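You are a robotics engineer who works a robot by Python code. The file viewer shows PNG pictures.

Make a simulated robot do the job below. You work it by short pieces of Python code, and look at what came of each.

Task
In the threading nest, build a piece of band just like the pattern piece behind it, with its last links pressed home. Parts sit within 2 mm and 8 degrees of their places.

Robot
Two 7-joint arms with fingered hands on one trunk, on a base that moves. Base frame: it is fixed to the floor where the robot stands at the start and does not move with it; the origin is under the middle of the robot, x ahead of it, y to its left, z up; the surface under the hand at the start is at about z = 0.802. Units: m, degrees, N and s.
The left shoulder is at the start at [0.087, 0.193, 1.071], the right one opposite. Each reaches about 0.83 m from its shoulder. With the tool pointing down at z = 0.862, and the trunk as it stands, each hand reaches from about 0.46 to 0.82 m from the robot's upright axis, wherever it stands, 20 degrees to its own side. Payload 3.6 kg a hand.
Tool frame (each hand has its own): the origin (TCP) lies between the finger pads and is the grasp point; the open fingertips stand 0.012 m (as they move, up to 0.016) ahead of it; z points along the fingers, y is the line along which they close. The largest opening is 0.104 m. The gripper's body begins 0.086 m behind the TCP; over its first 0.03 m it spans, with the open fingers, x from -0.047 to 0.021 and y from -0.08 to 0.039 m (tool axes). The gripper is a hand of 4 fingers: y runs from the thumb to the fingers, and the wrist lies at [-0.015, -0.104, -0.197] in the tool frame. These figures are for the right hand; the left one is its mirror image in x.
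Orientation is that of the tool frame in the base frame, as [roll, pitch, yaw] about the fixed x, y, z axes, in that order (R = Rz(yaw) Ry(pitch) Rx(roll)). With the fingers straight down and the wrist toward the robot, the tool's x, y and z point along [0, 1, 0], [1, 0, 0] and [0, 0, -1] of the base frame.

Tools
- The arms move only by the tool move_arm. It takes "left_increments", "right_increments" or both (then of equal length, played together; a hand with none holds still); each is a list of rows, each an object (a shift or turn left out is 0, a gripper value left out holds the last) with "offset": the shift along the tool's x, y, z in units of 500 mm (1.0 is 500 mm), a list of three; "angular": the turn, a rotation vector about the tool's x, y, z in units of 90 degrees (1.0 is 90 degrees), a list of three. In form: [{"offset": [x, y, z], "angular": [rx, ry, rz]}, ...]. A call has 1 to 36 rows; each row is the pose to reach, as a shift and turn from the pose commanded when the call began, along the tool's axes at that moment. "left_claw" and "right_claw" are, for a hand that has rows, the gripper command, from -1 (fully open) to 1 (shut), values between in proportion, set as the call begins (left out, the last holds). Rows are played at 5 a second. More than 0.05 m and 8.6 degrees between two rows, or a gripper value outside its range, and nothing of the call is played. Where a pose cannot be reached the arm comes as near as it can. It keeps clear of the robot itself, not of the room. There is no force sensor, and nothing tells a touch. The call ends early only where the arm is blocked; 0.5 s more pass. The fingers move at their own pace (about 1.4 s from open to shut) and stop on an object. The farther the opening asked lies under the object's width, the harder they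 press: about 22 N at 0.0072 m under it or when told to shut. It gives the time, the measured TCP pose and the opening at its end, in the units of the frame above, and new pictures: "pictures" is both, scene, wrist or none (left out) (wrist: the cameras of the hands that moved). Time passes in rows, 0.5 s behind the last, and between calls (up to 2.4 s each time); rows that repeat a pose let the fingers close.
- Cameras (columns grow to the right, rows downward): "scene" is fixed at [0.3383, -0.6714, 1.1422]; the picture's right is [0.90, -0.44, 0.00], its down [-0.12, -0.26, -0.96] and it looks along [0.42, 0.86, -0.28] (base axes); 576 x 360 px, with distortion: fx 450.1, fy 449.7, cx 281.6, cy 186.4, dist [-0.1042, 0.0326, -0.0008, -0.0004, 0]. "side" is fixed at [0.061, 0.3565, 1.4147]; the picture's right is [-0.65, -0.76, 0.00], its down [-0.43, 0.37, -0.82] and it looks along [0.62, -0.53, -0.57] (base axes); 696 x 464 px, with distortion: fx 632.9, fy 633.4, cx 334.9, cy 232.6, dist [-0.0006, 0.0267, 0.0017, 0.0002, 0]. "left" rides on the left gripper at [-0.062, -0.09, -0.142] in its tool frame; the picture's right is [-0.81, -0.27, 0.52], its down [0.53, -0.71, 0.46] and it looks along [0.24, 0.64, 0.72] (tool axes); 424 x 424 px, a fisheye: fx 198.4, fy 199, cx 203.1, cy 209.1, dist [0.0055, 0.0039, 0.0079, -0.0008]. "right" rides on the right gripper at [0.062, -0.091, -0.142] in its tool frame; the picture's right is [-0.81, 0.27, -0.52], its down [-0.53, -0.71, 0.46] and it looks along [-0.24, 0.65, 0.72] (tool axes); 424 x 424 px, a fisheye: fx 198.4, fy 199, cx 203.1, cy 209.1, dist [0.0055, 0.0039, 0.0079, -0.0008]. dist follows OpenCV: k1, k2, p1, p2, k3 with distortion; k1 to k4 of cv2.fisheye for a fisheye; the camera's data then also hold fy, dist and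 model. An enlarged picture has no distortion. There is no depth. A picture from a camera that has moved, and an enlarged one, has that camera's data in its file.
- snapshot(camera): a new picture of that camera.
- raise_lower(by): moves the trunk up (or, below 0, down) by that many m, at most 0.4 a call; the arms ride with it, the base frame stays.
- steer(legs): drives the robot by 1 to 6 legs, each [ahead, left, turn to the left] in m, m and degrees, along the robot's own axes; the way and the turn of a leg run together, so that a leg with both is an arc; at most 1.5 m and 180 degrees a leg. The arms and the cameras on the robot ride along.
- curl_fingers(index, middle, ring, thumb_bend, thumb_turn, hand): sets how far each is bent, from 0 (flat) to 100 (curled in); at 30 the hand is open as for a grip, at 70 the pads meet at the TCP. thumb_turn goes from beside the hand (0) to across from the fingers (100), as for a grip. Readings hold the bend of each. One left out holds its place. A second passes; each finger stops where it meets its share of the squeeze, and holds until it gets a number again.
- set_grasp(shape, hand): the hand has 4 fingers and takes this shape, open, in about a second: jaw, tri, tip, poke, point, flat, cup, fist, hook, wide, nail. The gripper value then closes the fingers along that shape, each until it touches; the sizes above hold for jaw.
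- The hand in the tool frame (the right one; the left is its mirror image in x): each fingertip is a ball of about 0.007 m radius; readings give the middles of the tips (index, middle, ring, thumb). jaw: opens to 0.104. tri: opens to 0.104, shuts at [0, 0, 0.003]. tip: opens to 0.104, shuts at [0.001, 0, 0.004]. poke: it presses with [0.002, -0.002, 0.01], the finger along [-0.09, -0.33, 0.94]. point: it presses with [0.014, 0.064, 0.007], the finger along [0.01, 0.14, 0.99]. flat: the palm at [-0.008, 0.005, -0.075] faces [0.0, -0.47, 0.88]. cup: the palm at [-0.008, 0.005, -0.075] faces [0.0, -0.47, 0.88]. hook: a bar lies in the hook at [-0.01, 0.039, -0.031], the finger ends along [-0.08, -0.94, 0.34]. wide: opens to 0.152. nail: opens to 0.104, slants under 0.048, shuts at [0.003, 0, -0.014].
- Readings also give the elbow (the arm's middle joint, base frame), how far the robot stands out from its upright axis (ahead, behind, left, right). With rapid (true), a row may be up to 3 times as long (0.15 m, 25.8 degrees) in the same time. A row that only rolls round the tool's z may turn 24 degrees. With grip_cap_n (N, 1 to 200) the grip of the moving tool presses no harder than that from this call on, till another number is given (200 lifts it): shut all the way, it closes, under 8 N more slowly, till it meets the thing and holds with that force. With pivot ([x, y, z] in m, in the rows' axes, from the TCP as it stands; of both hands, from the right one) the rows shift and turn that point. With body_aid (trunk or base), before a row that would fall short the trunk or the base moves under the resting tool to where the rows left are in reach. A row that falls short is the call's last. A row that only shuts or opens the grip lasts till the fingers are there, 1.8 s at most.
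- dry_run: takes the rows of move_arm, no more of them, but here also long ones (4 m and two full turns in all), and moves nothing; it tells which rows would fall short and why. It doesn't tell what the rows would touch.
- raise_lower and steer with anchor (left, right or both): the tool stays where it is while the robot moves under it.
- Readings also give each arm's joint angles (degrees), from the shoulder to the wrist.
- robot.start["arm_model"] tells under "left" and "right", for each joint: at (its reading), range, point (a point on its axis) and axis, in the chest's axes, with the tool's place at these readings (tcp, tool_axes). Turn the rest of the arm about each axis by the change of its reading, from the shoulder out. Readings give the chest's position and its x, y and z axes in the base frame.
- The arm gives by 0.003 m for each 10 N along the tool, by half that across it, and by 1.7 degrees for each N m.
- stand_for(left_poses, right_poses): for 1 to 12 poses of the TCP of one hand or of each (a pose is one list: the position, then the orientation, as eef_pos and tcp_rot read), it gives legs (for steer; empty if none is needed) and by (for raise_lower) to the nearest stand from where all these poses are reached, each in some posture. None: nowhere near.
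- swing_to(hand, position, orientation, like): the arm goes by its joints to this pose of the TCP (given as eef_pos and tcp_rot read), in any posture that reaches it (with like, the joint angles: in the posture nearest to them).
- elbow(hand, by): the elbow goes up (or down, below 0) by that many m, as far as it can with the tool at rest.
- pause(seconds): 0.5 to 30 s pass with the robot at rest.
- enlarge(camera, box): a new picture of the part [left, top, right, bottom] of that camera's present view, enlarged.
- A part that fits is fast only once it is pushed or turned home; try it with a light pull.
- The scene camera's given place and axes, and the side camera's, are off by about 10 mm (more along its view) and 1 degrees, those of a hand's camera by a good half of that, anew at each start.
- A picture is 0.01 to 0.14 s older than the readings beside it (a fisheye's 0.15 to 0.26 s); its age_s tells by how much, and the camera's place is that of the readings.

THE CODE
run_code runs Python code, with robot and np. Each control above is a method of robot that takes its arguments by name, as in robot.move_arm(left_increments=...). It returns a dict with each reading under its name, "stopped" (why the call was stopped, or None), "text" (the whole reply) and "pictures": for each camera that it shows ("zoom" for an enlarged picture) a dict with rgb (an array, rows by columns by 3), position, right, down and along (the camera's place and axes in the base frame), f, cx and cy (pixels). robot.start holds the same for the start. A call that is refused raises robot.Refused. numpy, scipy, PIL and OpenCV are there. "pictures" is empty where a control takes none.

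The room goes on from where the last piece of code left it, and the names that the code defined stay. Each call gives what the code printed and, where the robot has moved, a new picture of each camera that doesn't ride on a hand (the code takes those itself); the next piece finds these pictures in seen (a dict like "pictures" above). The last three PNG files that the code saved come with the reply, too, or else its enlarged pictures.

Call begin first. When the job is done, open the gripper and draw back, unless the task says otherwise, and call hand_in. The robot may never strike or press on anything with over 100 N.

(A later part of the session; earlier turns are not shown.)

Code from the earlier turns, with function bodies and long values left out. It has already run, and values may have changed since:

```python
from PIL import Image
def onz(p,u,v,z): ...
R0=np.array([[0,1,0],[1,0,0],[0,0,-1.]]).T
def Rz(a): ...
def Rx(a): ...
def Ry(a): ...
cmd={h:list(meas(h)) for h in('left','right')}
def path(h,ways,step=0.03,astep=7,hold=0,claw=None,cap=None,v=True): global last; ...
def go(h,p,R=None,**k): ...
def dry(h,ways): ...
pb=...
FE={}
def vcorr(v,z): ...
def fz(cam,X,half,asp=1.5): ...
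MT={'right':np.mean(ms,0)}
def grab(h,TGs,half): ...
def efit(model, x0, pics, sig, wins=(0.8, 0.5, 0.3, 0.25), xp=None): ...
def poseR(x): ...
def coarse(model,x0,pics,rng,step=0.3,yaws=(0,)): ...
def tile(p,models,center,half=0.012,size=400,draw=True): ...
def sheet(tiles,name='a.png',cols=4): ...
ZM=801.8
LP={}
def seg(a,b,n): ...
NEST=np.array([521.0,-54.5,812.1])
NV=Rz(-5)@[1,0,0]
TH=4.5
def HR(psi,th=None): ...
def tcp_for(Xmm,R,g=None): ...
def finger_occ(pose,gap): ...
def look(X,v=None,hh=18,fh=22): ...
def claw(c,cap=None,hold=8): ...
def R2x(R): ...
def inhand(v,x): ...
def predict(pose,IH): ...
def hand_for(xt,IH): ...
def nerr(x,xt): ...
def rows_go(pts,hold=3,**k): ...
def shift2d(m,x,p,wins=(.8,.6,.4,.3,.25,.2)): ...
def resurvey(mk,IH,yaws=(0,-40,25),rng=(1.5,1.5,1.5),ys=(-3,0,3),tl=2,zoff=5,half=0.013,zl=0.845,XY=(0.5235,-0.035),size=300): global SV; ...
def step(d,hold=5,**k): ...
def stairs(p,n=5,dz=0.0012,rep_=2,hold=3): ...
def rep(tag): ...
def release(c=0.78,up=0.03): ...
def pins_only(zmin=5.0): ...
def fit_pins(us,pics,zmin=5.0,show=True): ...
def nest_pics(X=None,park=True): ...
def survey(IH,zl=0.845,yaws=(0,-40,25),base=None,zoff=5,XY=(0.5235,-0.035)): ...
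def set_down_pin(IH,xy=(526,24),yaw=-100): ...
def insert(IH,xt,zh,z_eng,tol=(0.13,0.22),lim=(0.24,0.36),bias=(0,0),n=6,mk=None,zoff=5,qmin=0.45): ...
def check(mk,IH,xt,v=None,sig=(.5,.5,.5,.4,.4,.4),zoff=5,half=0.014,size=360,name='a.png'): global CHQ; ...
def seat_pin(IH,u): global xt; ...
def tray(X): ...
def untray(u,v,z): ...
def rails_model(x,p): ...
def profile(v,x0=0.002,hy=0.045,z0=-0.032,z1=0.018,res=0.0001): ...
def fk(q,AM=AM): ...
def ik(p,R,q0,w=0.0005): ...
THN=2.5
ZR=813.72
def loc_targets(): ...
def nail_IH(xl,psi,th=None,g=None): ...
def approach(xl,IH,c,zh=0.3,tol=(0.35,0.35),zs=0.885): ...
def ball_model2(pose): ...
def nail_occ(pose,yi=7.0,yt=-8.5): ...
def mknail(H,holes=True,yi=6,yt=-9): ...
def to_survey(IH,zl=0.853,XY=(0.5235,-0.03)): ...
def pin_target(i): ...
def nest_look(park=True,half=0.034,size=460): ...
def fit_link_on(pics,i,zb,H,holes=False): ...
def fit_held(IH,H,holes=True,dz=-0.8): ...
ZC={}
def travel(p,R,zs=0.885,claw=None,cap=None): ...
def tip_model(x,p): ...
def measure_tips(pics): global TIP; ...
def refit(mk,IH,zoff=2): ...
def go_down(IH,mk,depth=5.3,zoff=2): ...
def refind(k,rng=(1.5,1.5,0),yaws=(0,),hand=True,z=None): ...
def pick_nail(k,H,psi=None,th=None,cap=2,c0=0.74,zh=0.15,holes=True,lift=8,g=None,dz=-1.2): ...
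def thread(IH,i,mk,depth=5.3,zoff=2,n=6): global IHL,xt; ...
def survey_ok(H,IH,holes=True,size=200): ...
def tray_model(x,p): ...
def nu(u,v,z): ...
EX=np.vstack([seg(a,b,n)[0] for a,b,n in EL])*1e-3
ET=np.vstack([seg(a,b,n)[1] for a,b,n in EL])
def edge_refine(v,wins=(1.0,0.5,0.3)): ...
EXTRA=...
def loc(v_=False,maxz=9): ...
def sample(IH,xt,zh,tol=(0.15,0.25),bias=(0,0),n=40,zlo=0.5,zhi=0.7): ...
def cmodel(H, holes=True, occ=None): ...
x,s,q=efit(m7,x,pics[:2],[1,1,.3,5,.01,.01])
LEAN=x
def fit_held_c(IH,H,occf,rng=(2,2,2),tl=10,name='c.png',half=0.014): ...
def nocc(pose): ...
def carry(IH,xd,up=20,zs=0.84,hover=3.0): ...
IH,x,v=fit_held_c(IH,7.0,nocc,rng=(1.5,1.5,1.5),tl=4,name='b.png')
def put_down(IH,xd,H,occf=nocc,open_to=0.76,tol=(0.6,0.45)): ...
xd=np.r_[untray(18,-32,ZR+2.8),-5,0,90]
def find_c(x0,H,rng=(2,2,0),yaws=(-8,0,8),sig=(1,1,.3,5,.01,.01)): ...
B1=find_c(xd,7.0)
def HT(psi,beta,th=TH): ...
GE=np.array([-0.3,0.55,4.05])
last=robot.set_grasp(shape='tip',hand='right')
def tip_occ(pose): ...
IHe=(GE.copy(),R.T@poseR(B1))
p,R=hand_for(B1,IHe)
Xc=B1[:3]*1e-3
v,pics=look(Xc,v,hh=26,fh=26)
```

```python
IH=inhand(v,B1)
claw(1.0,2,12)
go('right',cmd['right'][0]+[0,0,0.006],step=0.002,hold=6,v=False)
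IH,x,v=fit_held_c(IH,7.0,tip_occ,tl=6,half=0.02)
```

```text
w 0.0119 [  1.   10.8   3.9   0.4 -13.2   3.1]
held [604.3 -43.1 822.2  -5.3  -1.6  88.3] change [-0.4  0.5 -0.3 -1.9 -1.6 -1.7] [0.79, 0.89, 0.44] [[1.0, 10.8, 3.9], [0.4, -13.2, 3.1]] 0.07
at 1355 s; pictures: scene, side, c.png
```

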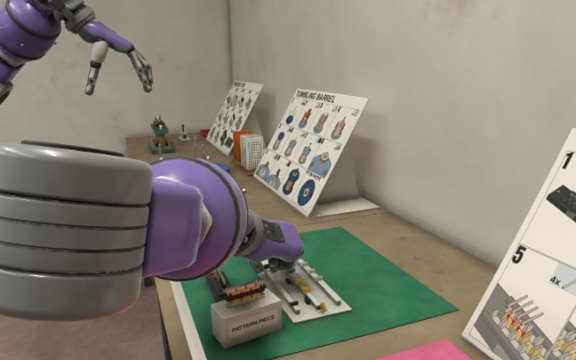

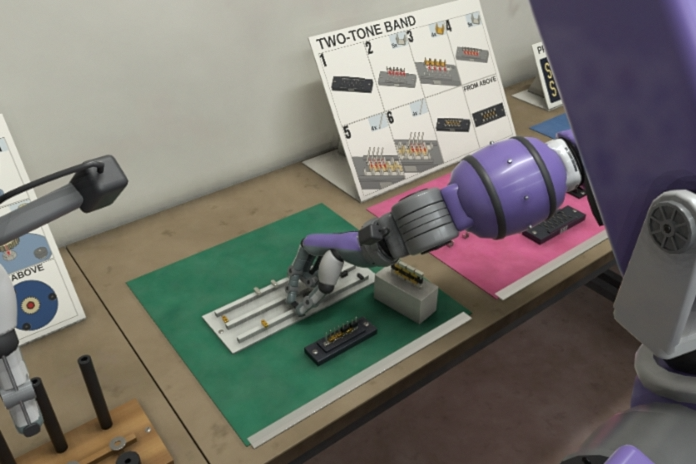

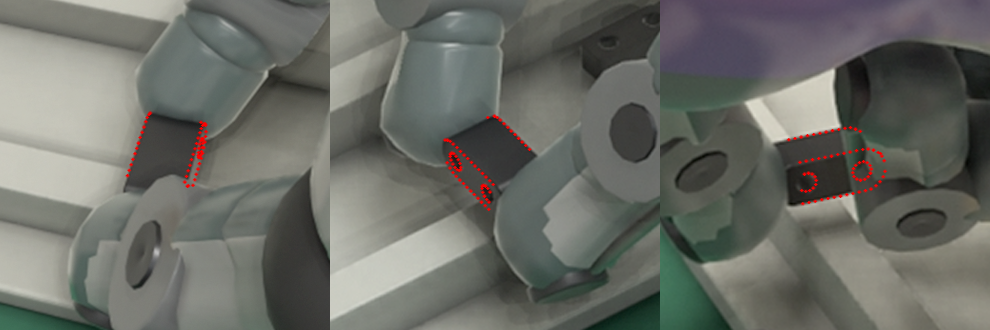

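```python
xd=np.r_[untray(18,-32,ZR+3.5),-5,0,3]
ways=[hand_for(np.r_[xd[:2],xd[2]+9,-5,0,r],IH) for r in(88,67,46,25,3)]
t=dry('right',ways+[hand_for(xd,IH)]);print(t[:200])
p,R=hand_for(xd,IH);print('camera',p+R@MT['right'],'wrist',p+R@[-0.015,-0.104,-0.197])
if t.startswith('every'):
    path('right',ways,astep=5,hold=5)
    IH2,x,v=fit_held_c(IH,7.0,tip_occ,tl=6,half=0.02);print(v['dp']*1e3,v['ne'])
```

```text
every row is in reach
right fingertips at the last pose, as now bent (base frame): [[0.615, -0.042, 0.816], [0.602, -0.005, 0.858], [0.599, -0.01, 0.876], [0.591, -0.041, 0.818]]
camera [0.523  0.1143 0.8615] wrist [0.5091 0.1078 0.9569]
right pos [ 0.6044 -0.0387  0.8287] err mm [-0.82  1.53 -0.47] rot err [-0.11  0.05  0.13] w 0.0095
held [604.3 -42.5 825.7  -5.3  -0.1   5.7] change [-0.4  0.4 -0.1 -0.5 -0.   2.7] [0.76, 0.0, 0.79] [[1.0, 10.8, 3.9], [0.4, -13.2, 3.1]] 0.06
[-0.1491  0.7671 -0.4926] 177
at 1361 s; pictures: scene, side, c.png
```

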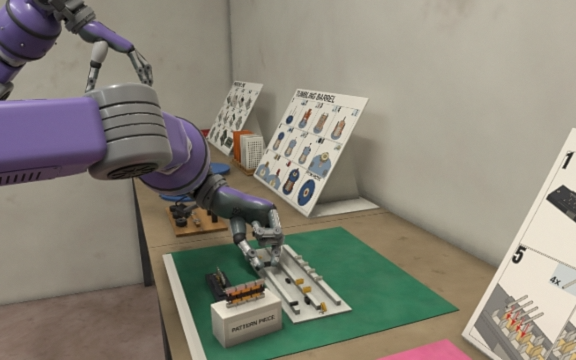

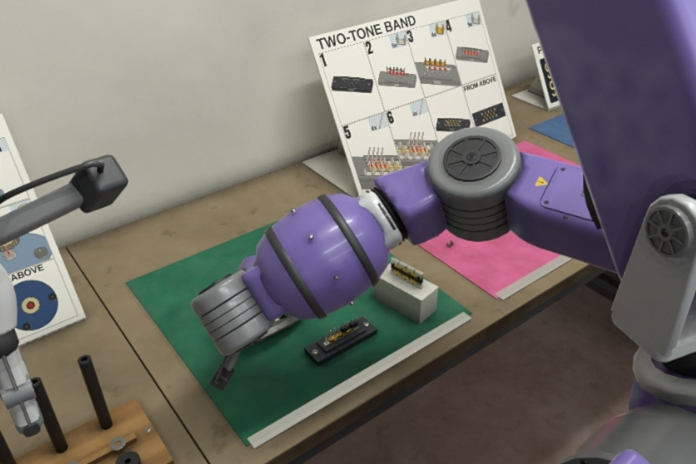

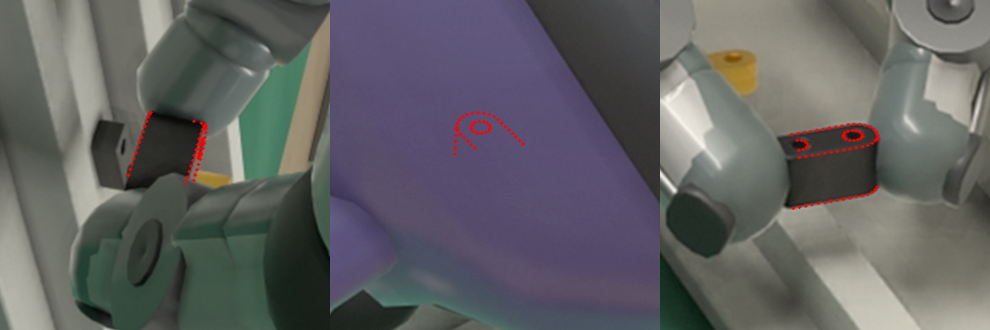

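```python
IH=IH2
step([0,0.4,-5.0]);v=loc();e=nerr(predict((v['p'],v['R']),IH),xd);print(np.round(e,2))
step([0,0,-(e[2]-1.3)]);v=loc();e=nerr(predict((v['p'],v['R']),IH),xd);print(np.round(e,2))
step([0,0,-max(1.2,e[2])]);v=loc();e=nerr(predict((v['p'],v['R']),IH),xd);print(np.round(e,2))
claw(0.66,hold=6);go('right',cmd['right'][0]+[0,0,0.04],step=0.005,v=False)
go('right',[0.60,-0.09,0.90],HR(10),hold=5,v=False)
x=find_c(np.r_[xd[:3],-5,0,0],7.0);LP['b1']=x-[0,0,3.5,0,0,0]
```

```text
[ 0.99 -0.49  2.91 -0.31 -0.14  2.68]
[-1.07 -0.26  1.03 -0.53 -0.28  2.53]
[-1.05 -0.36  0.03 -0.39 -0.22  2.64]
w 0.016 [  0.6  16.7   3.8   0.2 -17.3   3.7]
[604.76 -42.84 817.3   -3.73  -0.     0.  ] [0.82, 0.88, 0.86] tray [ 18.88 -32.15 817.3 ]
at 1372 s; pictures: scene, side, a.png
```

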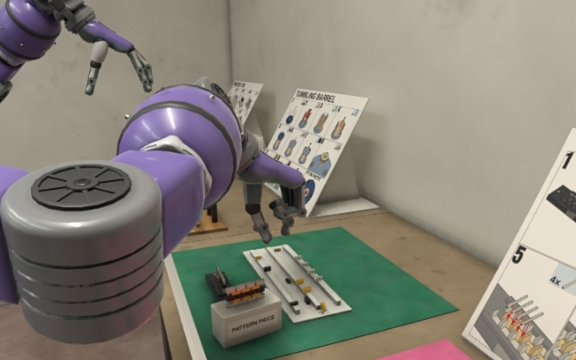

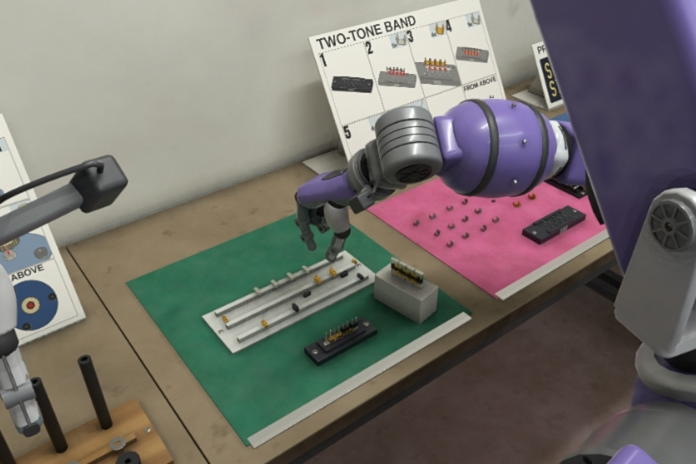

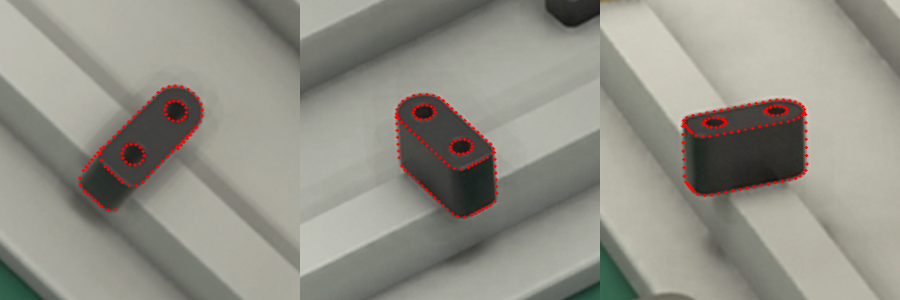

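```python
last=robot.set_grasp(shape='nail',hand='right')
path('right',[([0.60,-0.06,0.90],HR(50))],v=False)
IH,q=pick_nail('b1',7.0,th=2.5,c0=0.76,zh=0.15,dz=-0.8)
def settle(IH,H,holes=True,n=2):
    # small up-and-down moves just over the pick place, then look again
    for i in range(n):
        c=cmd['right'][0].copy();rows_go([c+[0,0,0.004],c,c+[0,0,0.004],c],hold=12)
        IH2,q=fit_held(IH,H,holes,0);d=np.linalg.norm(IH2[0]-IH[0]);IH=IH2
        if d<0.25: break
    print('in hand',np.round(IH[0],2),np.round(R2x(IH[1]),1),'last change %.2f'%d);return IH,q,d
IH,q,d=settle(IH,7.0)
```

```text
w 0.0177 [  3.3  15.4 -14.3   2.  -17.4 -14.8]
  hover after 2 tries: -0.33,-0.10,0.2 sd 0.06
w 0.0093 [  3.2  11.2 -13.9   1.9 -12.6 -14.3]
w 0.0026 [  3.8   6.4 -13.2   2.2  -9.7 -15.2]
held: change [-0.2 -1.4 -0.   5.1 -0.8  2.2] [0.88, 0.81, 0.92] [[3.8, 6.4, -13.2], [2.2, -9.7, -15.2]] 6
held: change [-0.  -0.1 -0.1 -0.3  0.5 -1.2] [0.91, 0.76, 0.93] [[3.8, 6.4, -13.2], [2.2, -9.7, -15.2]] 5
in hand [ 2.8  -1.48 -5.08] [175.2   0.4 178.3] last change 0.11
at 1397 s; pictures: scene, side, c.png
```

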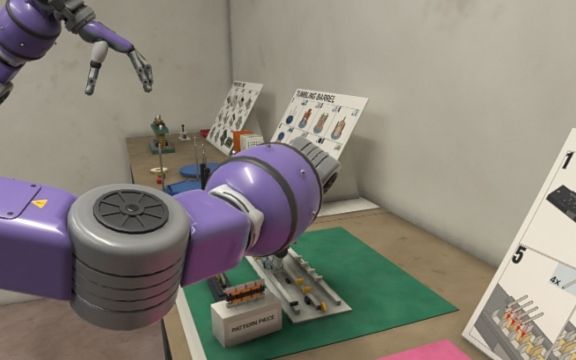

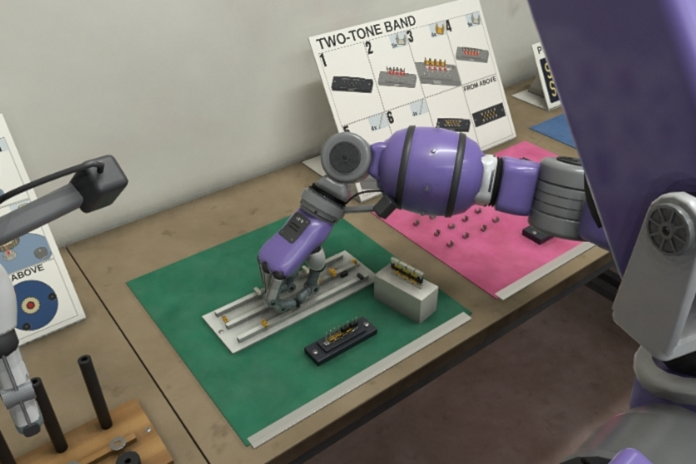

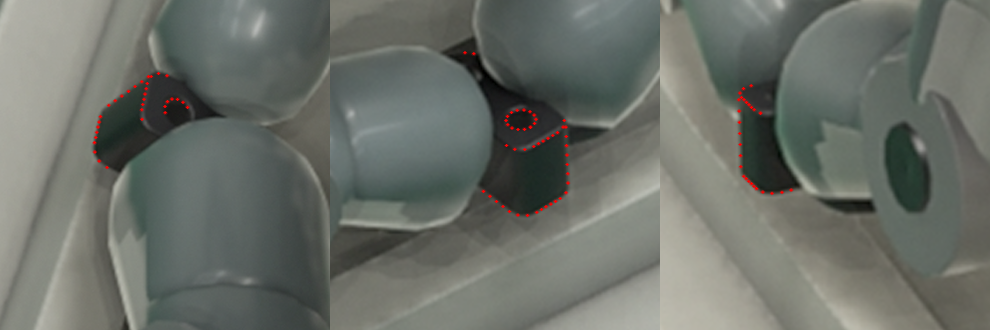

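```python
def elbow_up(z=1.08):
    global last
    if last['right_elbow'][2]<z-0.03:
        last=robot.elbow(hand='right',by=float(z-last['right_elbow'][2]));print('elbow',last['right_elbow'],last['stopped'])
def survey_ok(H,IH,holes=True,size=200):
    f=np.array(last['right_fingertips'])*1e3;mk=mknail(H,holes,f[0,1],f[3,1])
    to_survey(IH);elbow_up()
    IH=resurvey(mk,IH,yaws=(20,-20,0),rng=(1.2,1.2,1.2),ys=(-3,0,3),tl=3,zl=0.850,XY=(0.5235,-0.03),zoff=H/2,half=0.012,size=size)
    Image.open('a.png').save('b.png')
    r=[shift2d(SV[2],SV[3],p) for p in SV[1]];pv=np.array([np.abs(a).max() for a,_ in r]);qq=np.array([b for _,b in r])
    print(np.round(IH[0],2),np.round(R2x(IH[1]),1))
    return IH,mk,(np.median(pv)<0.25 and pv[-2:].max()<0.45 and qq[-2:].max()>0.5)
IH,mk,ok=survey_ok(7.0,IH)
if ok: ok=thread(IH,4,mk,depth=6.0,zoff=3);print(ok)
```

```text
elbow [0.3543, -0.3569, 1.0765] None
few landmarks 0 {'gF': 0.02, 'g1': 0.1, 'sTL': 0.02, 'sNL': 0.04}
 change [ 0.25  0.   -0.34  0.29 -0.23  0.9 ] [0.96, 0.91, 0.26, 0.84, 0.6, 0.34, 0.26]
 change [ 0.24 -0.   -0.33  0.1  -0.37  0.93] [0.95, 0.92, 0.29, 0.84, 0.51, 0.33, 0.27]
 change [ 0.24 -0.   -0.35 -0.11 -0.35  1.02] [0.96, 0.89, 0.22, 0.85, 0.55, 0.33, 0.27]
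 per view [[-0.01, -0.0], [0.0, -0.05], [-0.18, -0.26], [0.03, 0.14], [-0.08, 0.14], [-0.02, 0.44], [0.11, 0.78]]
[ 2.75 -1.24 -4.73] [174.9   0.6 179.2]
at 1409 s; pictures: scene, side, a.png, b.png
```

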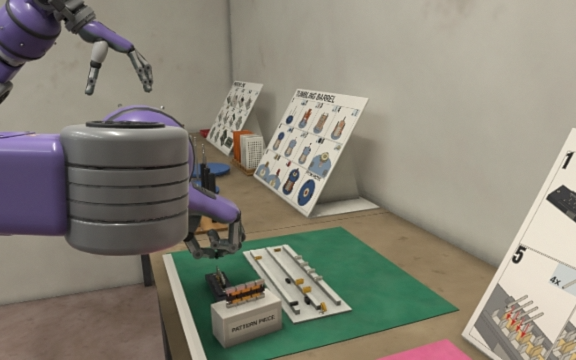

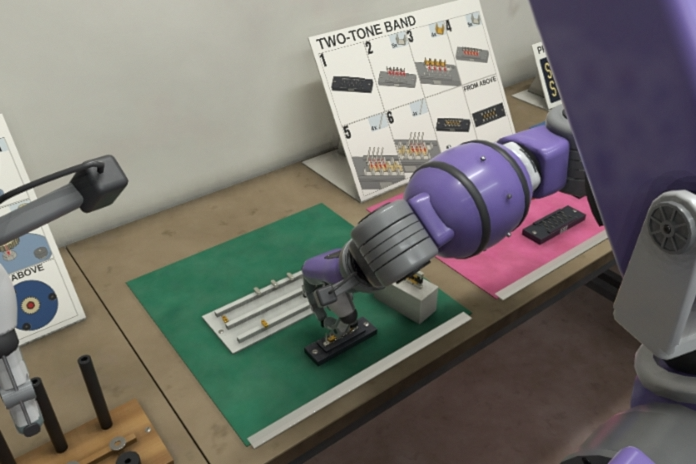

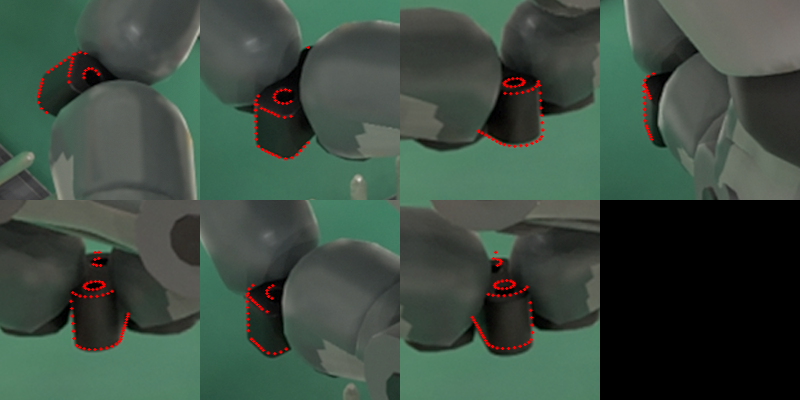

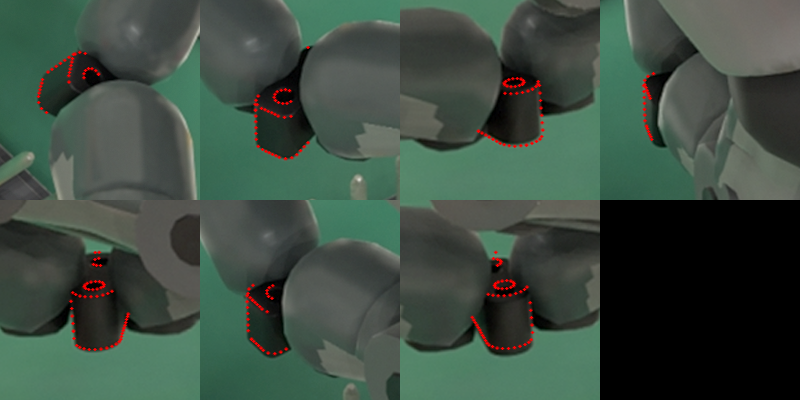

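```python
def handcheck(mk,IH,zoff=3):
    pose=[c.copy() for c in cmd['right']];x0=predict(pose,IH)
    w=grab('right',[(x0[:3]+[0,0,zoff])*1e-3],18);p=vcorr(w,w['z'][0])
    return shift2d(mk(pose),x0,p,wins=(1.2,1,.8,.6,.4,.3,.25,.2))
print(handcheck(mk,IH));v=loc(True)
v,x,tl=check(mk,IH,predict(cmd['right'],IH),v,sig=(1,1,1,1.5,1.5,1.5),zoff=3)
```

```text
(array([-0.07, -0.01]), 0.9)
true-cmd [-0.24  0.    1.11] [-0.02  0.02  0.15] {'gF': 0.03, 'g1': 0.1, 'sTL': 0.02, 'sNL': 0.04} 145 [0.12 0.12 0.28] 3
by hand [-0.02 -0.25  1.11  0.15 -0.03 -0.02] seen [-0.08 -0.19  0.33 -1.27  0.44 -0.7 ] [0.47, 0.96, 0.82]
at 1409 s; pictures: a.png
```

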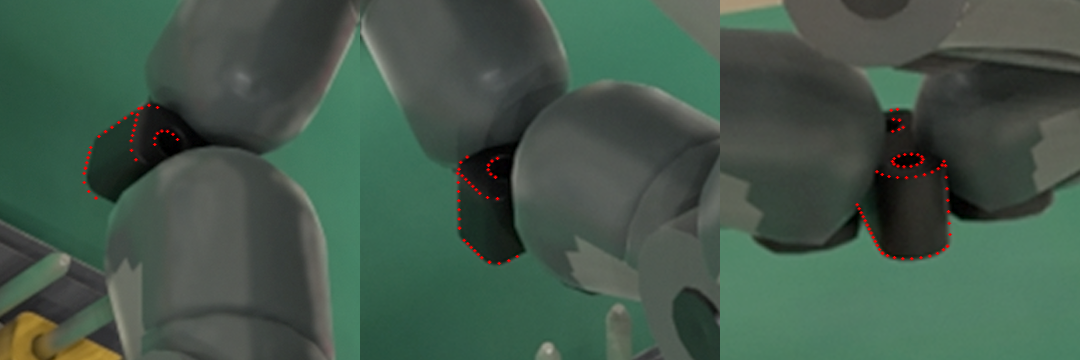

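```python
a,b=np.array([481.3,123.4,802]),np.array([446,-224.9,802])
sp_=[fz('side',(a+(b-a)*t)*1e-3,38) for t in(0.2,0.45,0.7)]+[fz('scene',(a+(b-a)*t)*1e-3,30) for t in(0.2,0.5,0.8)]
def strip_model(x,p):
    X,T=seg(nu(150,x[0],x[2]),nu(-150,x[1],x[2]),150);return X*1e-3,T,np.ones(len(X))
va=(a-NEST)@NV;vb=(b-NEST)@NV;print(va,vb)
xs_,s,q=efit(strip_model,[va,vb,802],sp_,[5,5,2],wins=(4,3,2,1.5,1,.6,.4,.3));print(np.round(xs_,2),np.round(s,2),q)
sheet([tile(p,[(strip_model,xs_)],(a+(b-a)*t)*1e-3,0.03,330) for p,t in((sp_[1],0.45),(sp_[4],0.5))],'d.png')
```

```text
Traceback (most recent call last):
  File "code104", line 3, in <module>
    sp_=[fz('side',(a+(b-a)*t)*1e-3,38) for t in(0.2,0.45,0.7)]+[fz('scene',(a+(b-a)*t)*1e-3,30) for t in(0.2,0.5,0.8)]
                                                                 ~~^^^^^^^^^^^^^^^^^^^^^^^^^^^^^
  File "code13", line 27, in fz
    b=corr(robot.start['pictures'][cam],CAL[cam]);z=enl(cam,b,X,half,asp);p=corr(z,CAL[cam]);p['raw']=z;return p
                                                                            ~~~~^^^^^^^^^^^^
  File "code10", line 14, in corr
    q=dict(p);Rc=np.array([p['right'],p['down'],p['along']],float).T
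TypeError: 'NoneType' object is not iterable
at 1409 s; pictures: 4070_zoom.png, 4071_zoom.png, 4072_zoom.png
```

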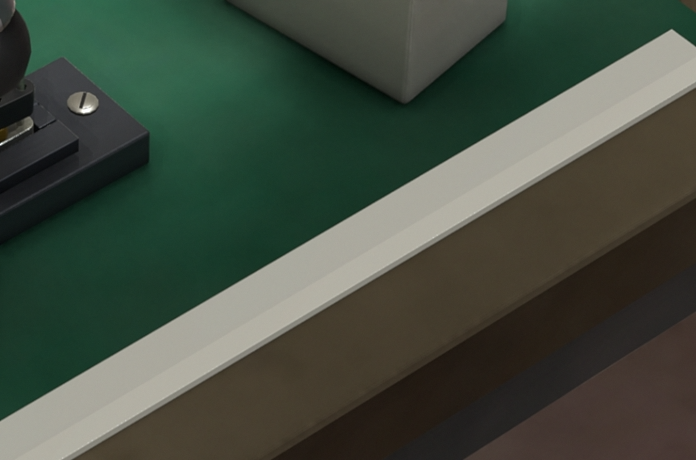

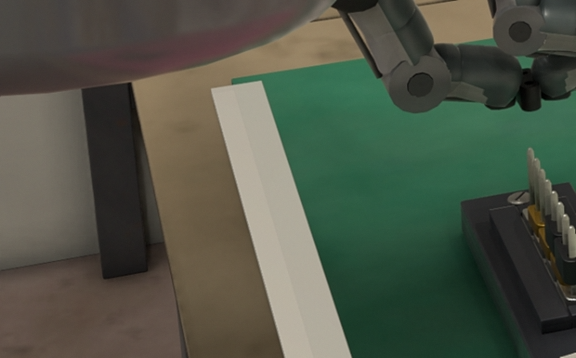

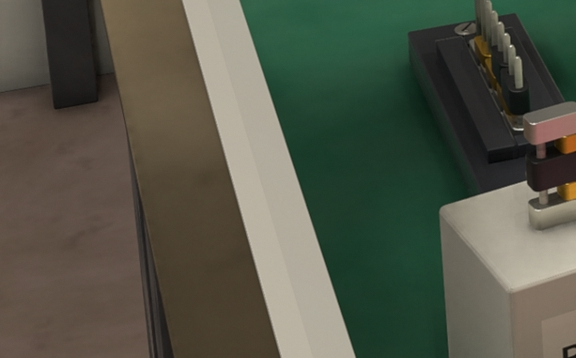

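```python
sp_=[fz('side',(a+(b-a)*t)*1e-3,38) for t in(0.2,0.45,0.7)]+[fz('scene',(a+(b-a)*t)*1e-3,30) for t in(0.2,0.5)]
def strip_model(x,p):
    X,T=seg(nu(150,x[0],x[2]),nu(-150,x[1],x[2]),150);return X*1e-3,T,np.ones(len(X))
va=(a-NEST)@NV;vb=(b-NEST)@NV
xs_,s,q=efit(strip_model,[va,vb,802],sp_,[5,5,1],wins=(4,3,2,1.5,1,.6,.4,.3));print(va,vb,np.round(xs_,2),np.round(s,2),q)
X,T=seg(nu(150,xs_[0],xs_[2]),nu(-150,xs_[1],xs_[2]),60);EX=np.vstack([EX,X*1e-3]);ET=np.vstack([ET,T])
EXTRA['eA']=nu(-10,-52,802)*1e-3;ZC.clear()
v=loc(True)
v,x,tl=check(mk,IH,predict(cmd['right'],IH),v,sig=(1,1,1,1.5,1.5,1.5),zoff=3)
if abs(x[2]-predict((v['p'],v['R']),IH)[2])<0.5:
    IH=inhand(v,x);ok=thread(IH,4,mk,depth=6.0,zoff=3);print(ok)
```

```text
-55.05393614905068 -59.86326379267997 [-55.76 -55.77 802.27] [0.02 0.02 0.02] [0.44, 0.73, 0.59, 0.53, 0.78]
true-cmd [-0.12 -0.07  0.88] [-0.02 -0.04  0.19] {'gF': 0.01, 'g1': 0.1, 'sTL': 0.01, 'sNL': 0.05} 167 [0.04 0.06 0.13] 6
by hand [-0.09 -0.13  0.88  0.19 -0.01  0.04] seen [-0.08 -0.18  0.32 -1.39  0.41 -0.56] [0.5, 0.93, 0.81]
at 1409 s; pictures: a.png
```

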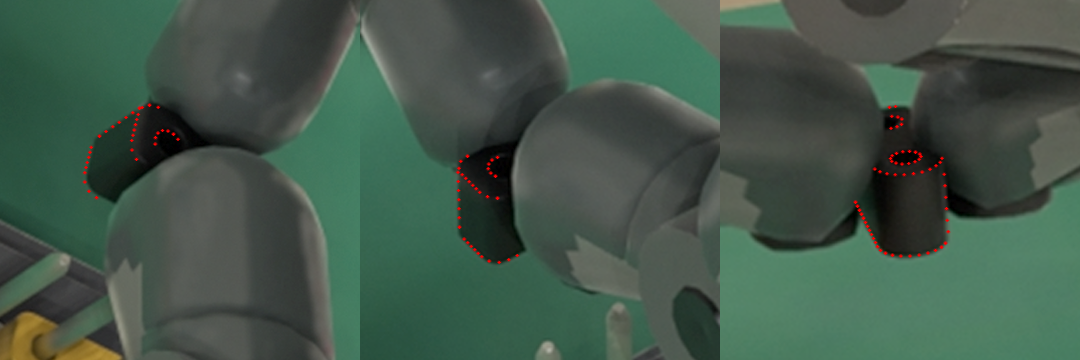

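```python
import inspect
IH=inhand(v,x); ok=thread(IH,4,mk,depth=6.0,zoff=3); print(ok)
```

```text
hover after 3 tries: 0.15,0.09,-0.1 sd 0.14
by hand [ 0.15  0.09  1.71 -0.11  0.3  -0.14] seen [0.19 0.05 2.24 1.19 0.14 0.18] [0.84, 0.83, 0.78]
  down 0.16,0.02,1.1 | 0.22,0.01,-0.3 | 0.23,-0.02,-1.2 | 0.24,0.03,-2.7
by hand [ 0.24  0.03 -2.72  1.15  0.14  0.19] seen [ 0.27  0.   -2.54  2.91  0.14  0.83] [0.8, 0.9, 0.75]
by hand [ 0.33 -0.03 -5.78  1.13  0.1   0.2 ] seen [ 0.38 -0.04 -5.65  3.34  0.88  0.46] [0.71, 0.82, 0.7]
True
at 1426 s; pictures: scene, side, a.png
```

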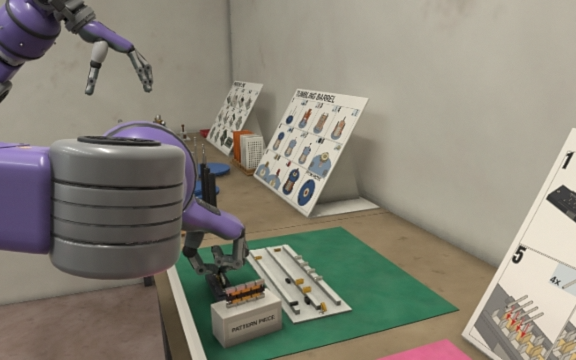

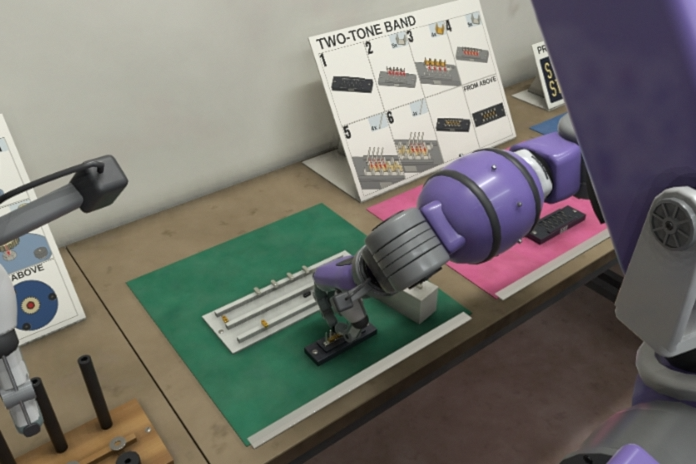

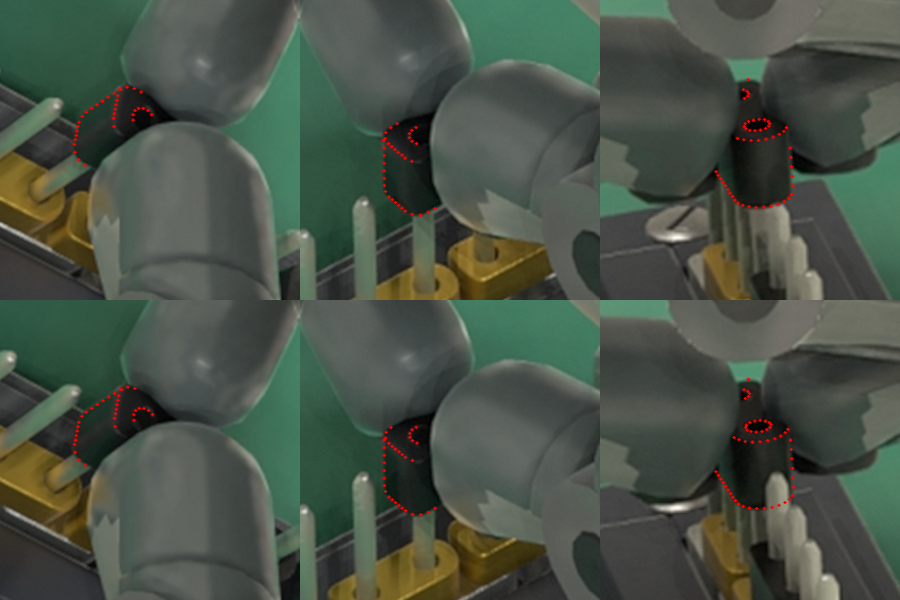

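```python
release(0.8,0.03); pics=nest_look(); print(fit_link_on(pics,4,NEST[2]+9,7.0)); measure_tips(pics)
```

```text
w 0.0045 [  3.8  10.  -12.8   2.  -10.7 -15.2]
w 0.0097 [  3.2  12.  -13.4   1.8 -13.2 -15.1]
link on 4 [ 0.04  0.08  0.38 -0.17  0.48  1.21] [0.65, 0.87, 0.47]
[521.9085 -47.208  821.3315 -94.8511   0.4849   1.2061]
tips u [-0.12 -0.09  0.11  0.09  0.39  0.35  0.13  0.09] v [0.04 0.02 0.26 0.25 0.21 0.15 0.28 0.14] z [ 0.   0.  -0.1  0.2 -0.1  0.1 -0.2 -0.1]
at 1432 s; pictures: scene, side, a.png
```

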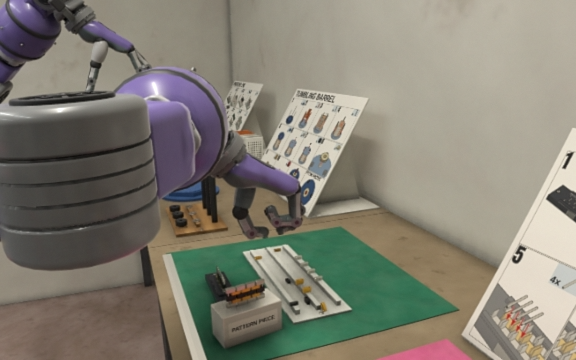

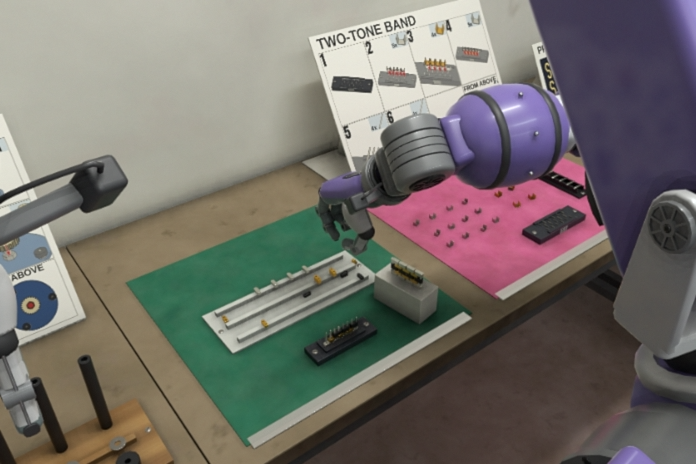

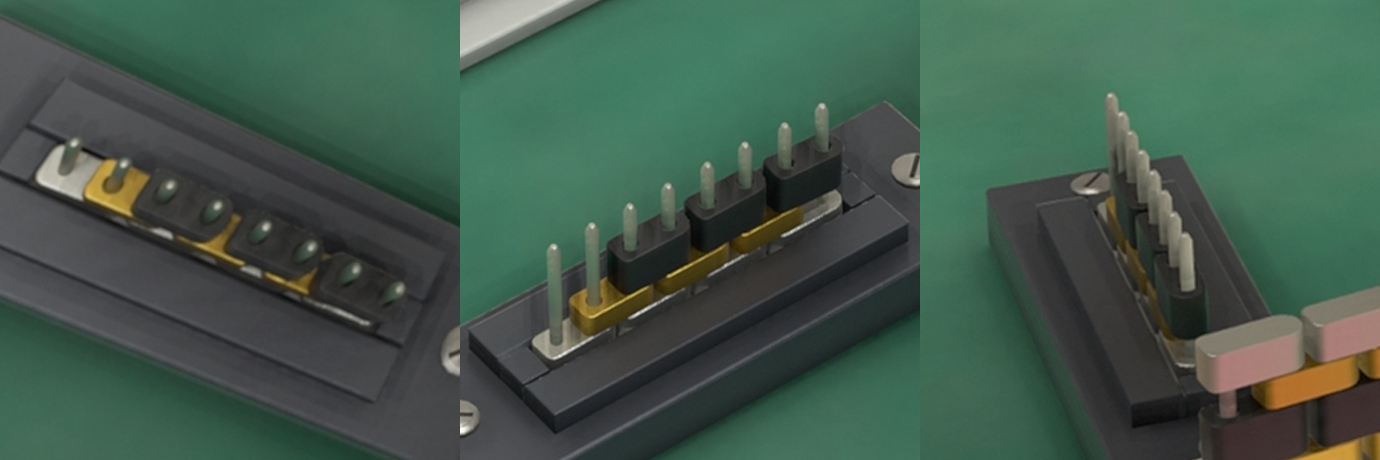

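```python
print(LEAN, np.round(LP['bF'],2), list(FE.keys()), list(EXTRA.keys()))
X=untray(-100,0,810)*1e-3
print(X)
pics=[fz('side',X,40),fz('scene',X,45)]
sheet([tile(p,[],X,0.04,640) for p in pics])
```

```text
[ 630.6009 -180.143   811.7552   98.6298  -56.5391   90.3271] [ 620.61 -150.12  805.8   -94.15    0.      0.  ] ['gF', 'G1', 'G2', 'g1', 'kT', 'kF', 'bF', 'sTL', 'sTR', 'sNL', 'sNR'] ['nA', 'nB', 'tA', 'tB', 'tC', 'eA']
[ 0.6264 -0.1641  0.81  ]
at 1432 s; pictures: a.png
```

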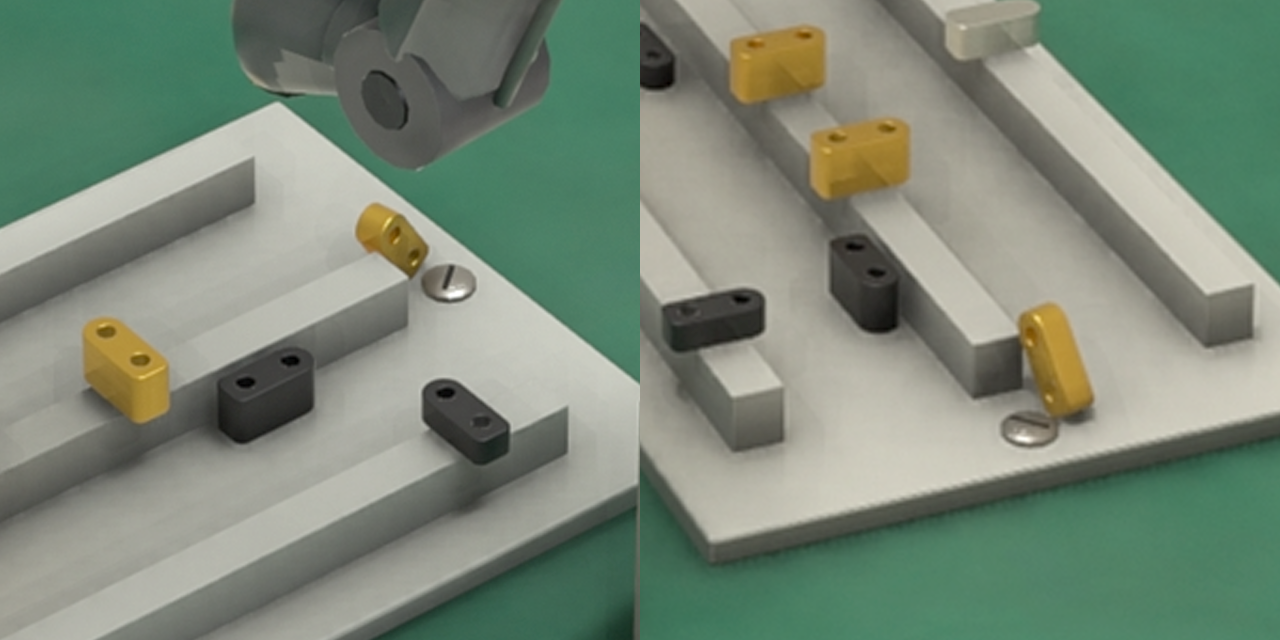

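```python
go('right',[0.56,-0.16,0.92],HR(-21,0),hold=4,v=False)
def handpics(half=0.05,size=520,g=(0,0,-10)):
    p,R=cmd['right'];X=p+R@np.array(g)*1e-3
    pics=[fz('scene',X,half*1e3/0.8,1.0),fz('side',X,half*1e3/0.8,1.0)]
    return [tile(q,[],X,half,size) for q in pics]
tl=[]
claw(0.8,2,4);print(np.round(np.array(last['right_fingertips'])*1e3,1));tl+=handpics()
last=robot.set_grasp(shape='tip',hand='right');claw(0.6,2,8);print(np.round(np.array(last['right_fingertips'])*1e3,1));tl+=handpics()
last=robot.set_grasp(shape='poke',hand='right');last=robot.pause(seconds=1);print(np.round(np.array(last['right_fingertips'])*1e3,1));tl+=handpics()
sheet(tl[0::2]+tl[1::2],cols=3)
```

```text
w 0.0098 [  2.6  12.9 -13.2   1.8 -13.2 -15.1]
[[  2.6  12.9 -13.2]
 [ -7.7  -4.3 -48.1]
 [-25.2  -6.3 -56.2]
 [  1.8 -13.2 -15.1]]
w 0.0224 [  0.3  16.7   4.    0.2 -18.2   3.3]
[[  0.3  16.7   4. ]
 [ -9.1  -3.7 -46.8]
 [-24.9  -6.4 -54.7]
 [  0.2 -18.2   3.3]]
[[  1.8   0.4   2.2]
 [ -9.3  -2.6 -47. ]
 [-25.1  -6.6 -55.3]
 [  6.4  -2.4 -40.5]]
at 1442 s; pictures: scene, side, a.png
```

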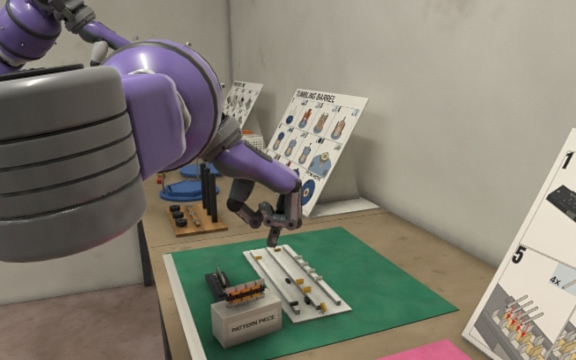

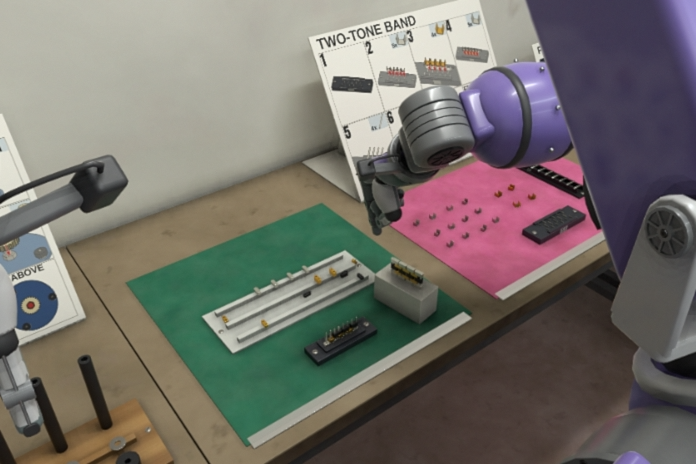

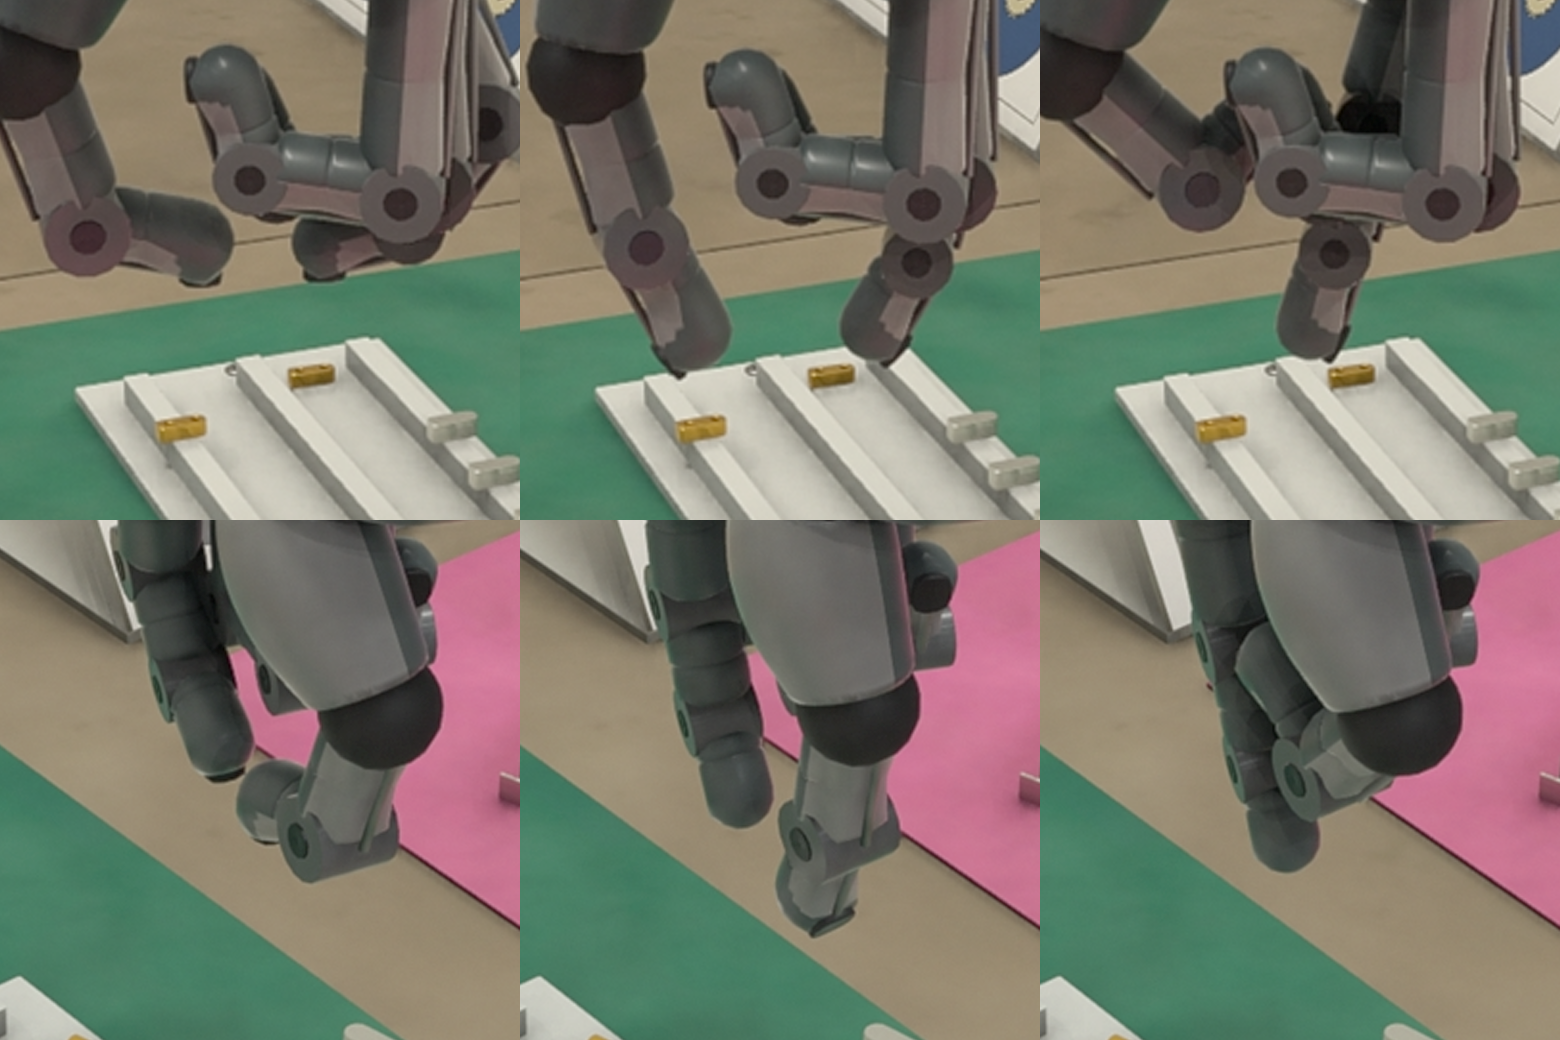

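```python
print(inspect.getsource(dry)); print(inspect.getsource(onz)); print(TH,THN)
BALL=np.array([1.8,0.4,2.2])
def ball_tcp(uvz,R): return tcp_for(untray(*uvz),R,BALL)
Rp=HR(85,14)
print(dry('right',[([0.60,-0.14,0.92],HR(40,8)),(ball_tcp((-104,6,860),Rp),Rp),(ball_tcp((-104,6,821),Rp),Rp),(ball_tcp((-120,-16,819),Rp),Rp)]))
X=np.array([0.53,-0.175,0.835])
pb=[fz('side',X,55,1.0),fz('scene',X,70,1.0)]
sheet([tile(p,[],X,0.07,700) for p in pb])
```

```text
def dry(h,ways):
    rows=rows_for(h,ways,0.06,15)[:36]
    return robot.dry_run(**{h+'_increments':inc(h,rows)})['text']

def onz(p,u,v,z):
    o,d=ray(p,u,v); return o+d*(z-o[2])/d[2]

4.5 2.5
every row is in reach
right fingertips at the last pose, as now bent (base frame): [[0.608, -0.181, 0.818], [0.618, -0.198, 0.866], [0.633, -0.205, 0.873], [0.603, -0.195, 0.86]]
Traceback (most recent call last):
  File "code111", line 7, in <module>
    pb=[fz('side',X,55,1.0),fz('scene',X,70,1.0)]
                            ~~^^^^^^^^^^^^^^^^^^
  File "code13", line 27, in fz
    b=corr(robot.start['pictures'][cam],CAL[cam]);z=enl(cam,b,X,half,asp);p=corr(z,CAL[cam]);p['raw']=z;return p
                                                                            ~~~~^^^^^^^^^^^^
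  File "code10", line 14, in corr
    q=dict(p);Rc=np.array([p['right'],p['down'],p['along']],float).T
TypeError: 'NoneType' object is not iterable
at 1442 s; pictures: scene, side, 4192_zoom.png
```

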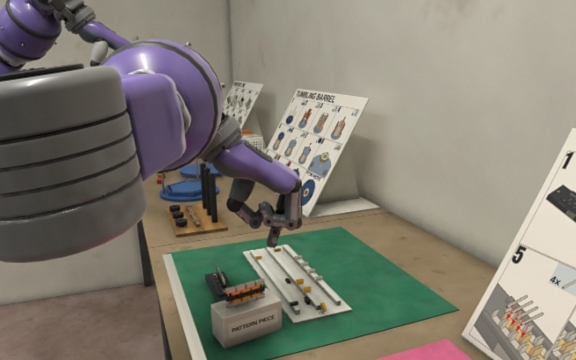

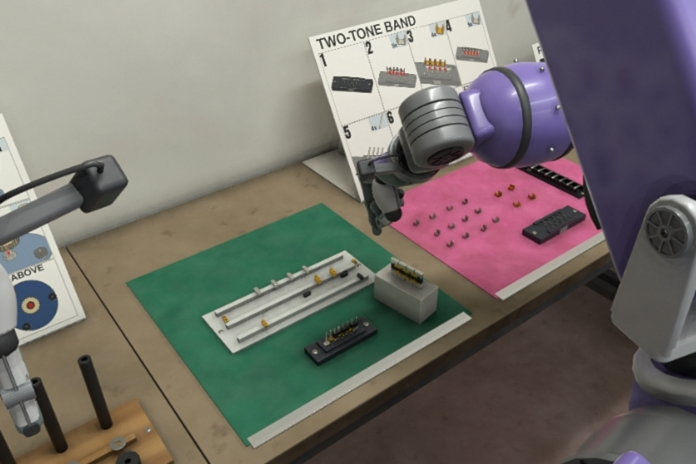

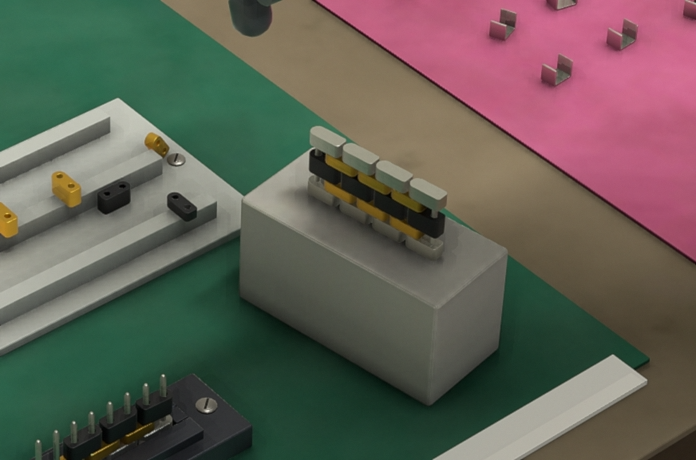

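```python
pz=fz('side',X,55,1.0)
print(pz['rgb'].shape)
for uv,z in [((241,298),ZM),((430,405),ZM),((498,349),ZM)]:
    print(np.round(onz(pz,*uv,z*1e-3)*1e3,1))
for z in (836,838,840): print(z,[np.round(onz(pz,*uv,z*1e-3)*1e3,1)[:2] for uv in [(243,199),(438,306),(507,251)]])
path('right',[([0.60,-0.14,0.92],HR(40,8)),(ball_tcp((-102,6,880),Rp),Rp),(ball_tcp((-102,6,835),Rp),Rp,0.012)],hold=5,v=False)
def ball_model(c,r=6.7):
    def m(x,p):
        cc=np.array(x[:3]);d=cc-p['position']*1e3;d/=np.linalg.norm(d);a=np.cross(d,[0,0,1]);a/=np.linalg.norm(a);b=np.cross(d,a)
        t=np.linspace(-0.2,np.pi+0.2,26);s=-1 if b[2]>0 else 1
        X=cc+r*(np.outer(np.cos(t),a)+s*np.outer(np.sin(t),b));T=-np.outer(np.sin(t),a)+s*np.outer(np.cos(t),b)
        return X*1e-3,T,np.ones(len(t))
    return m
BM=ball_model(None)
def ball_now(v=None):
    v=v or loc();f=np.array(last['right_fingertips'])[0]*1e3
    return v,v['p']*1e3+v['R']@f
def ball_look(X=None,extra=[],half=0.022,size=440,name='a.png'):
    v,b=ball_now();X=b*1e-3-[0,0,0.008] if X is None else X
    v,pics=look(X,v,hh=30,fh=26)
    print('ball',np.round(tray(b),2),'sd',np.round(v['sd'].max(),2))
    sheet([tile(p,[(BM,b)]+extra,X,half,size) for p in pics],name);return v,b,pics
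v,b,pics=ball_look(extra=[(cmodel(4.0),LEAN)])
```

```text
(460, 696, 3)
[ 556.1 -151.3  801.8]
[ 475.2 -160.1  801.8]
[ 478.2 -197.6  801.8]
836 [array([ 565.3, -160.2]), array([ 482.2, -168.4]), array([ 485.3, -206.3])]
838 [array([ 563.5, -158.5]), array([ 480.7, -166.6]), array([ 483.9, -204.4])]
840 [array([ 561.8, -156.7]), array([ 479.3, -164.9]), array([ 482.4, -202.5])]
ball [-101.75    5.15  835.07] sd 0.09
at 1447 s; pictures: scene, side, a.png
```

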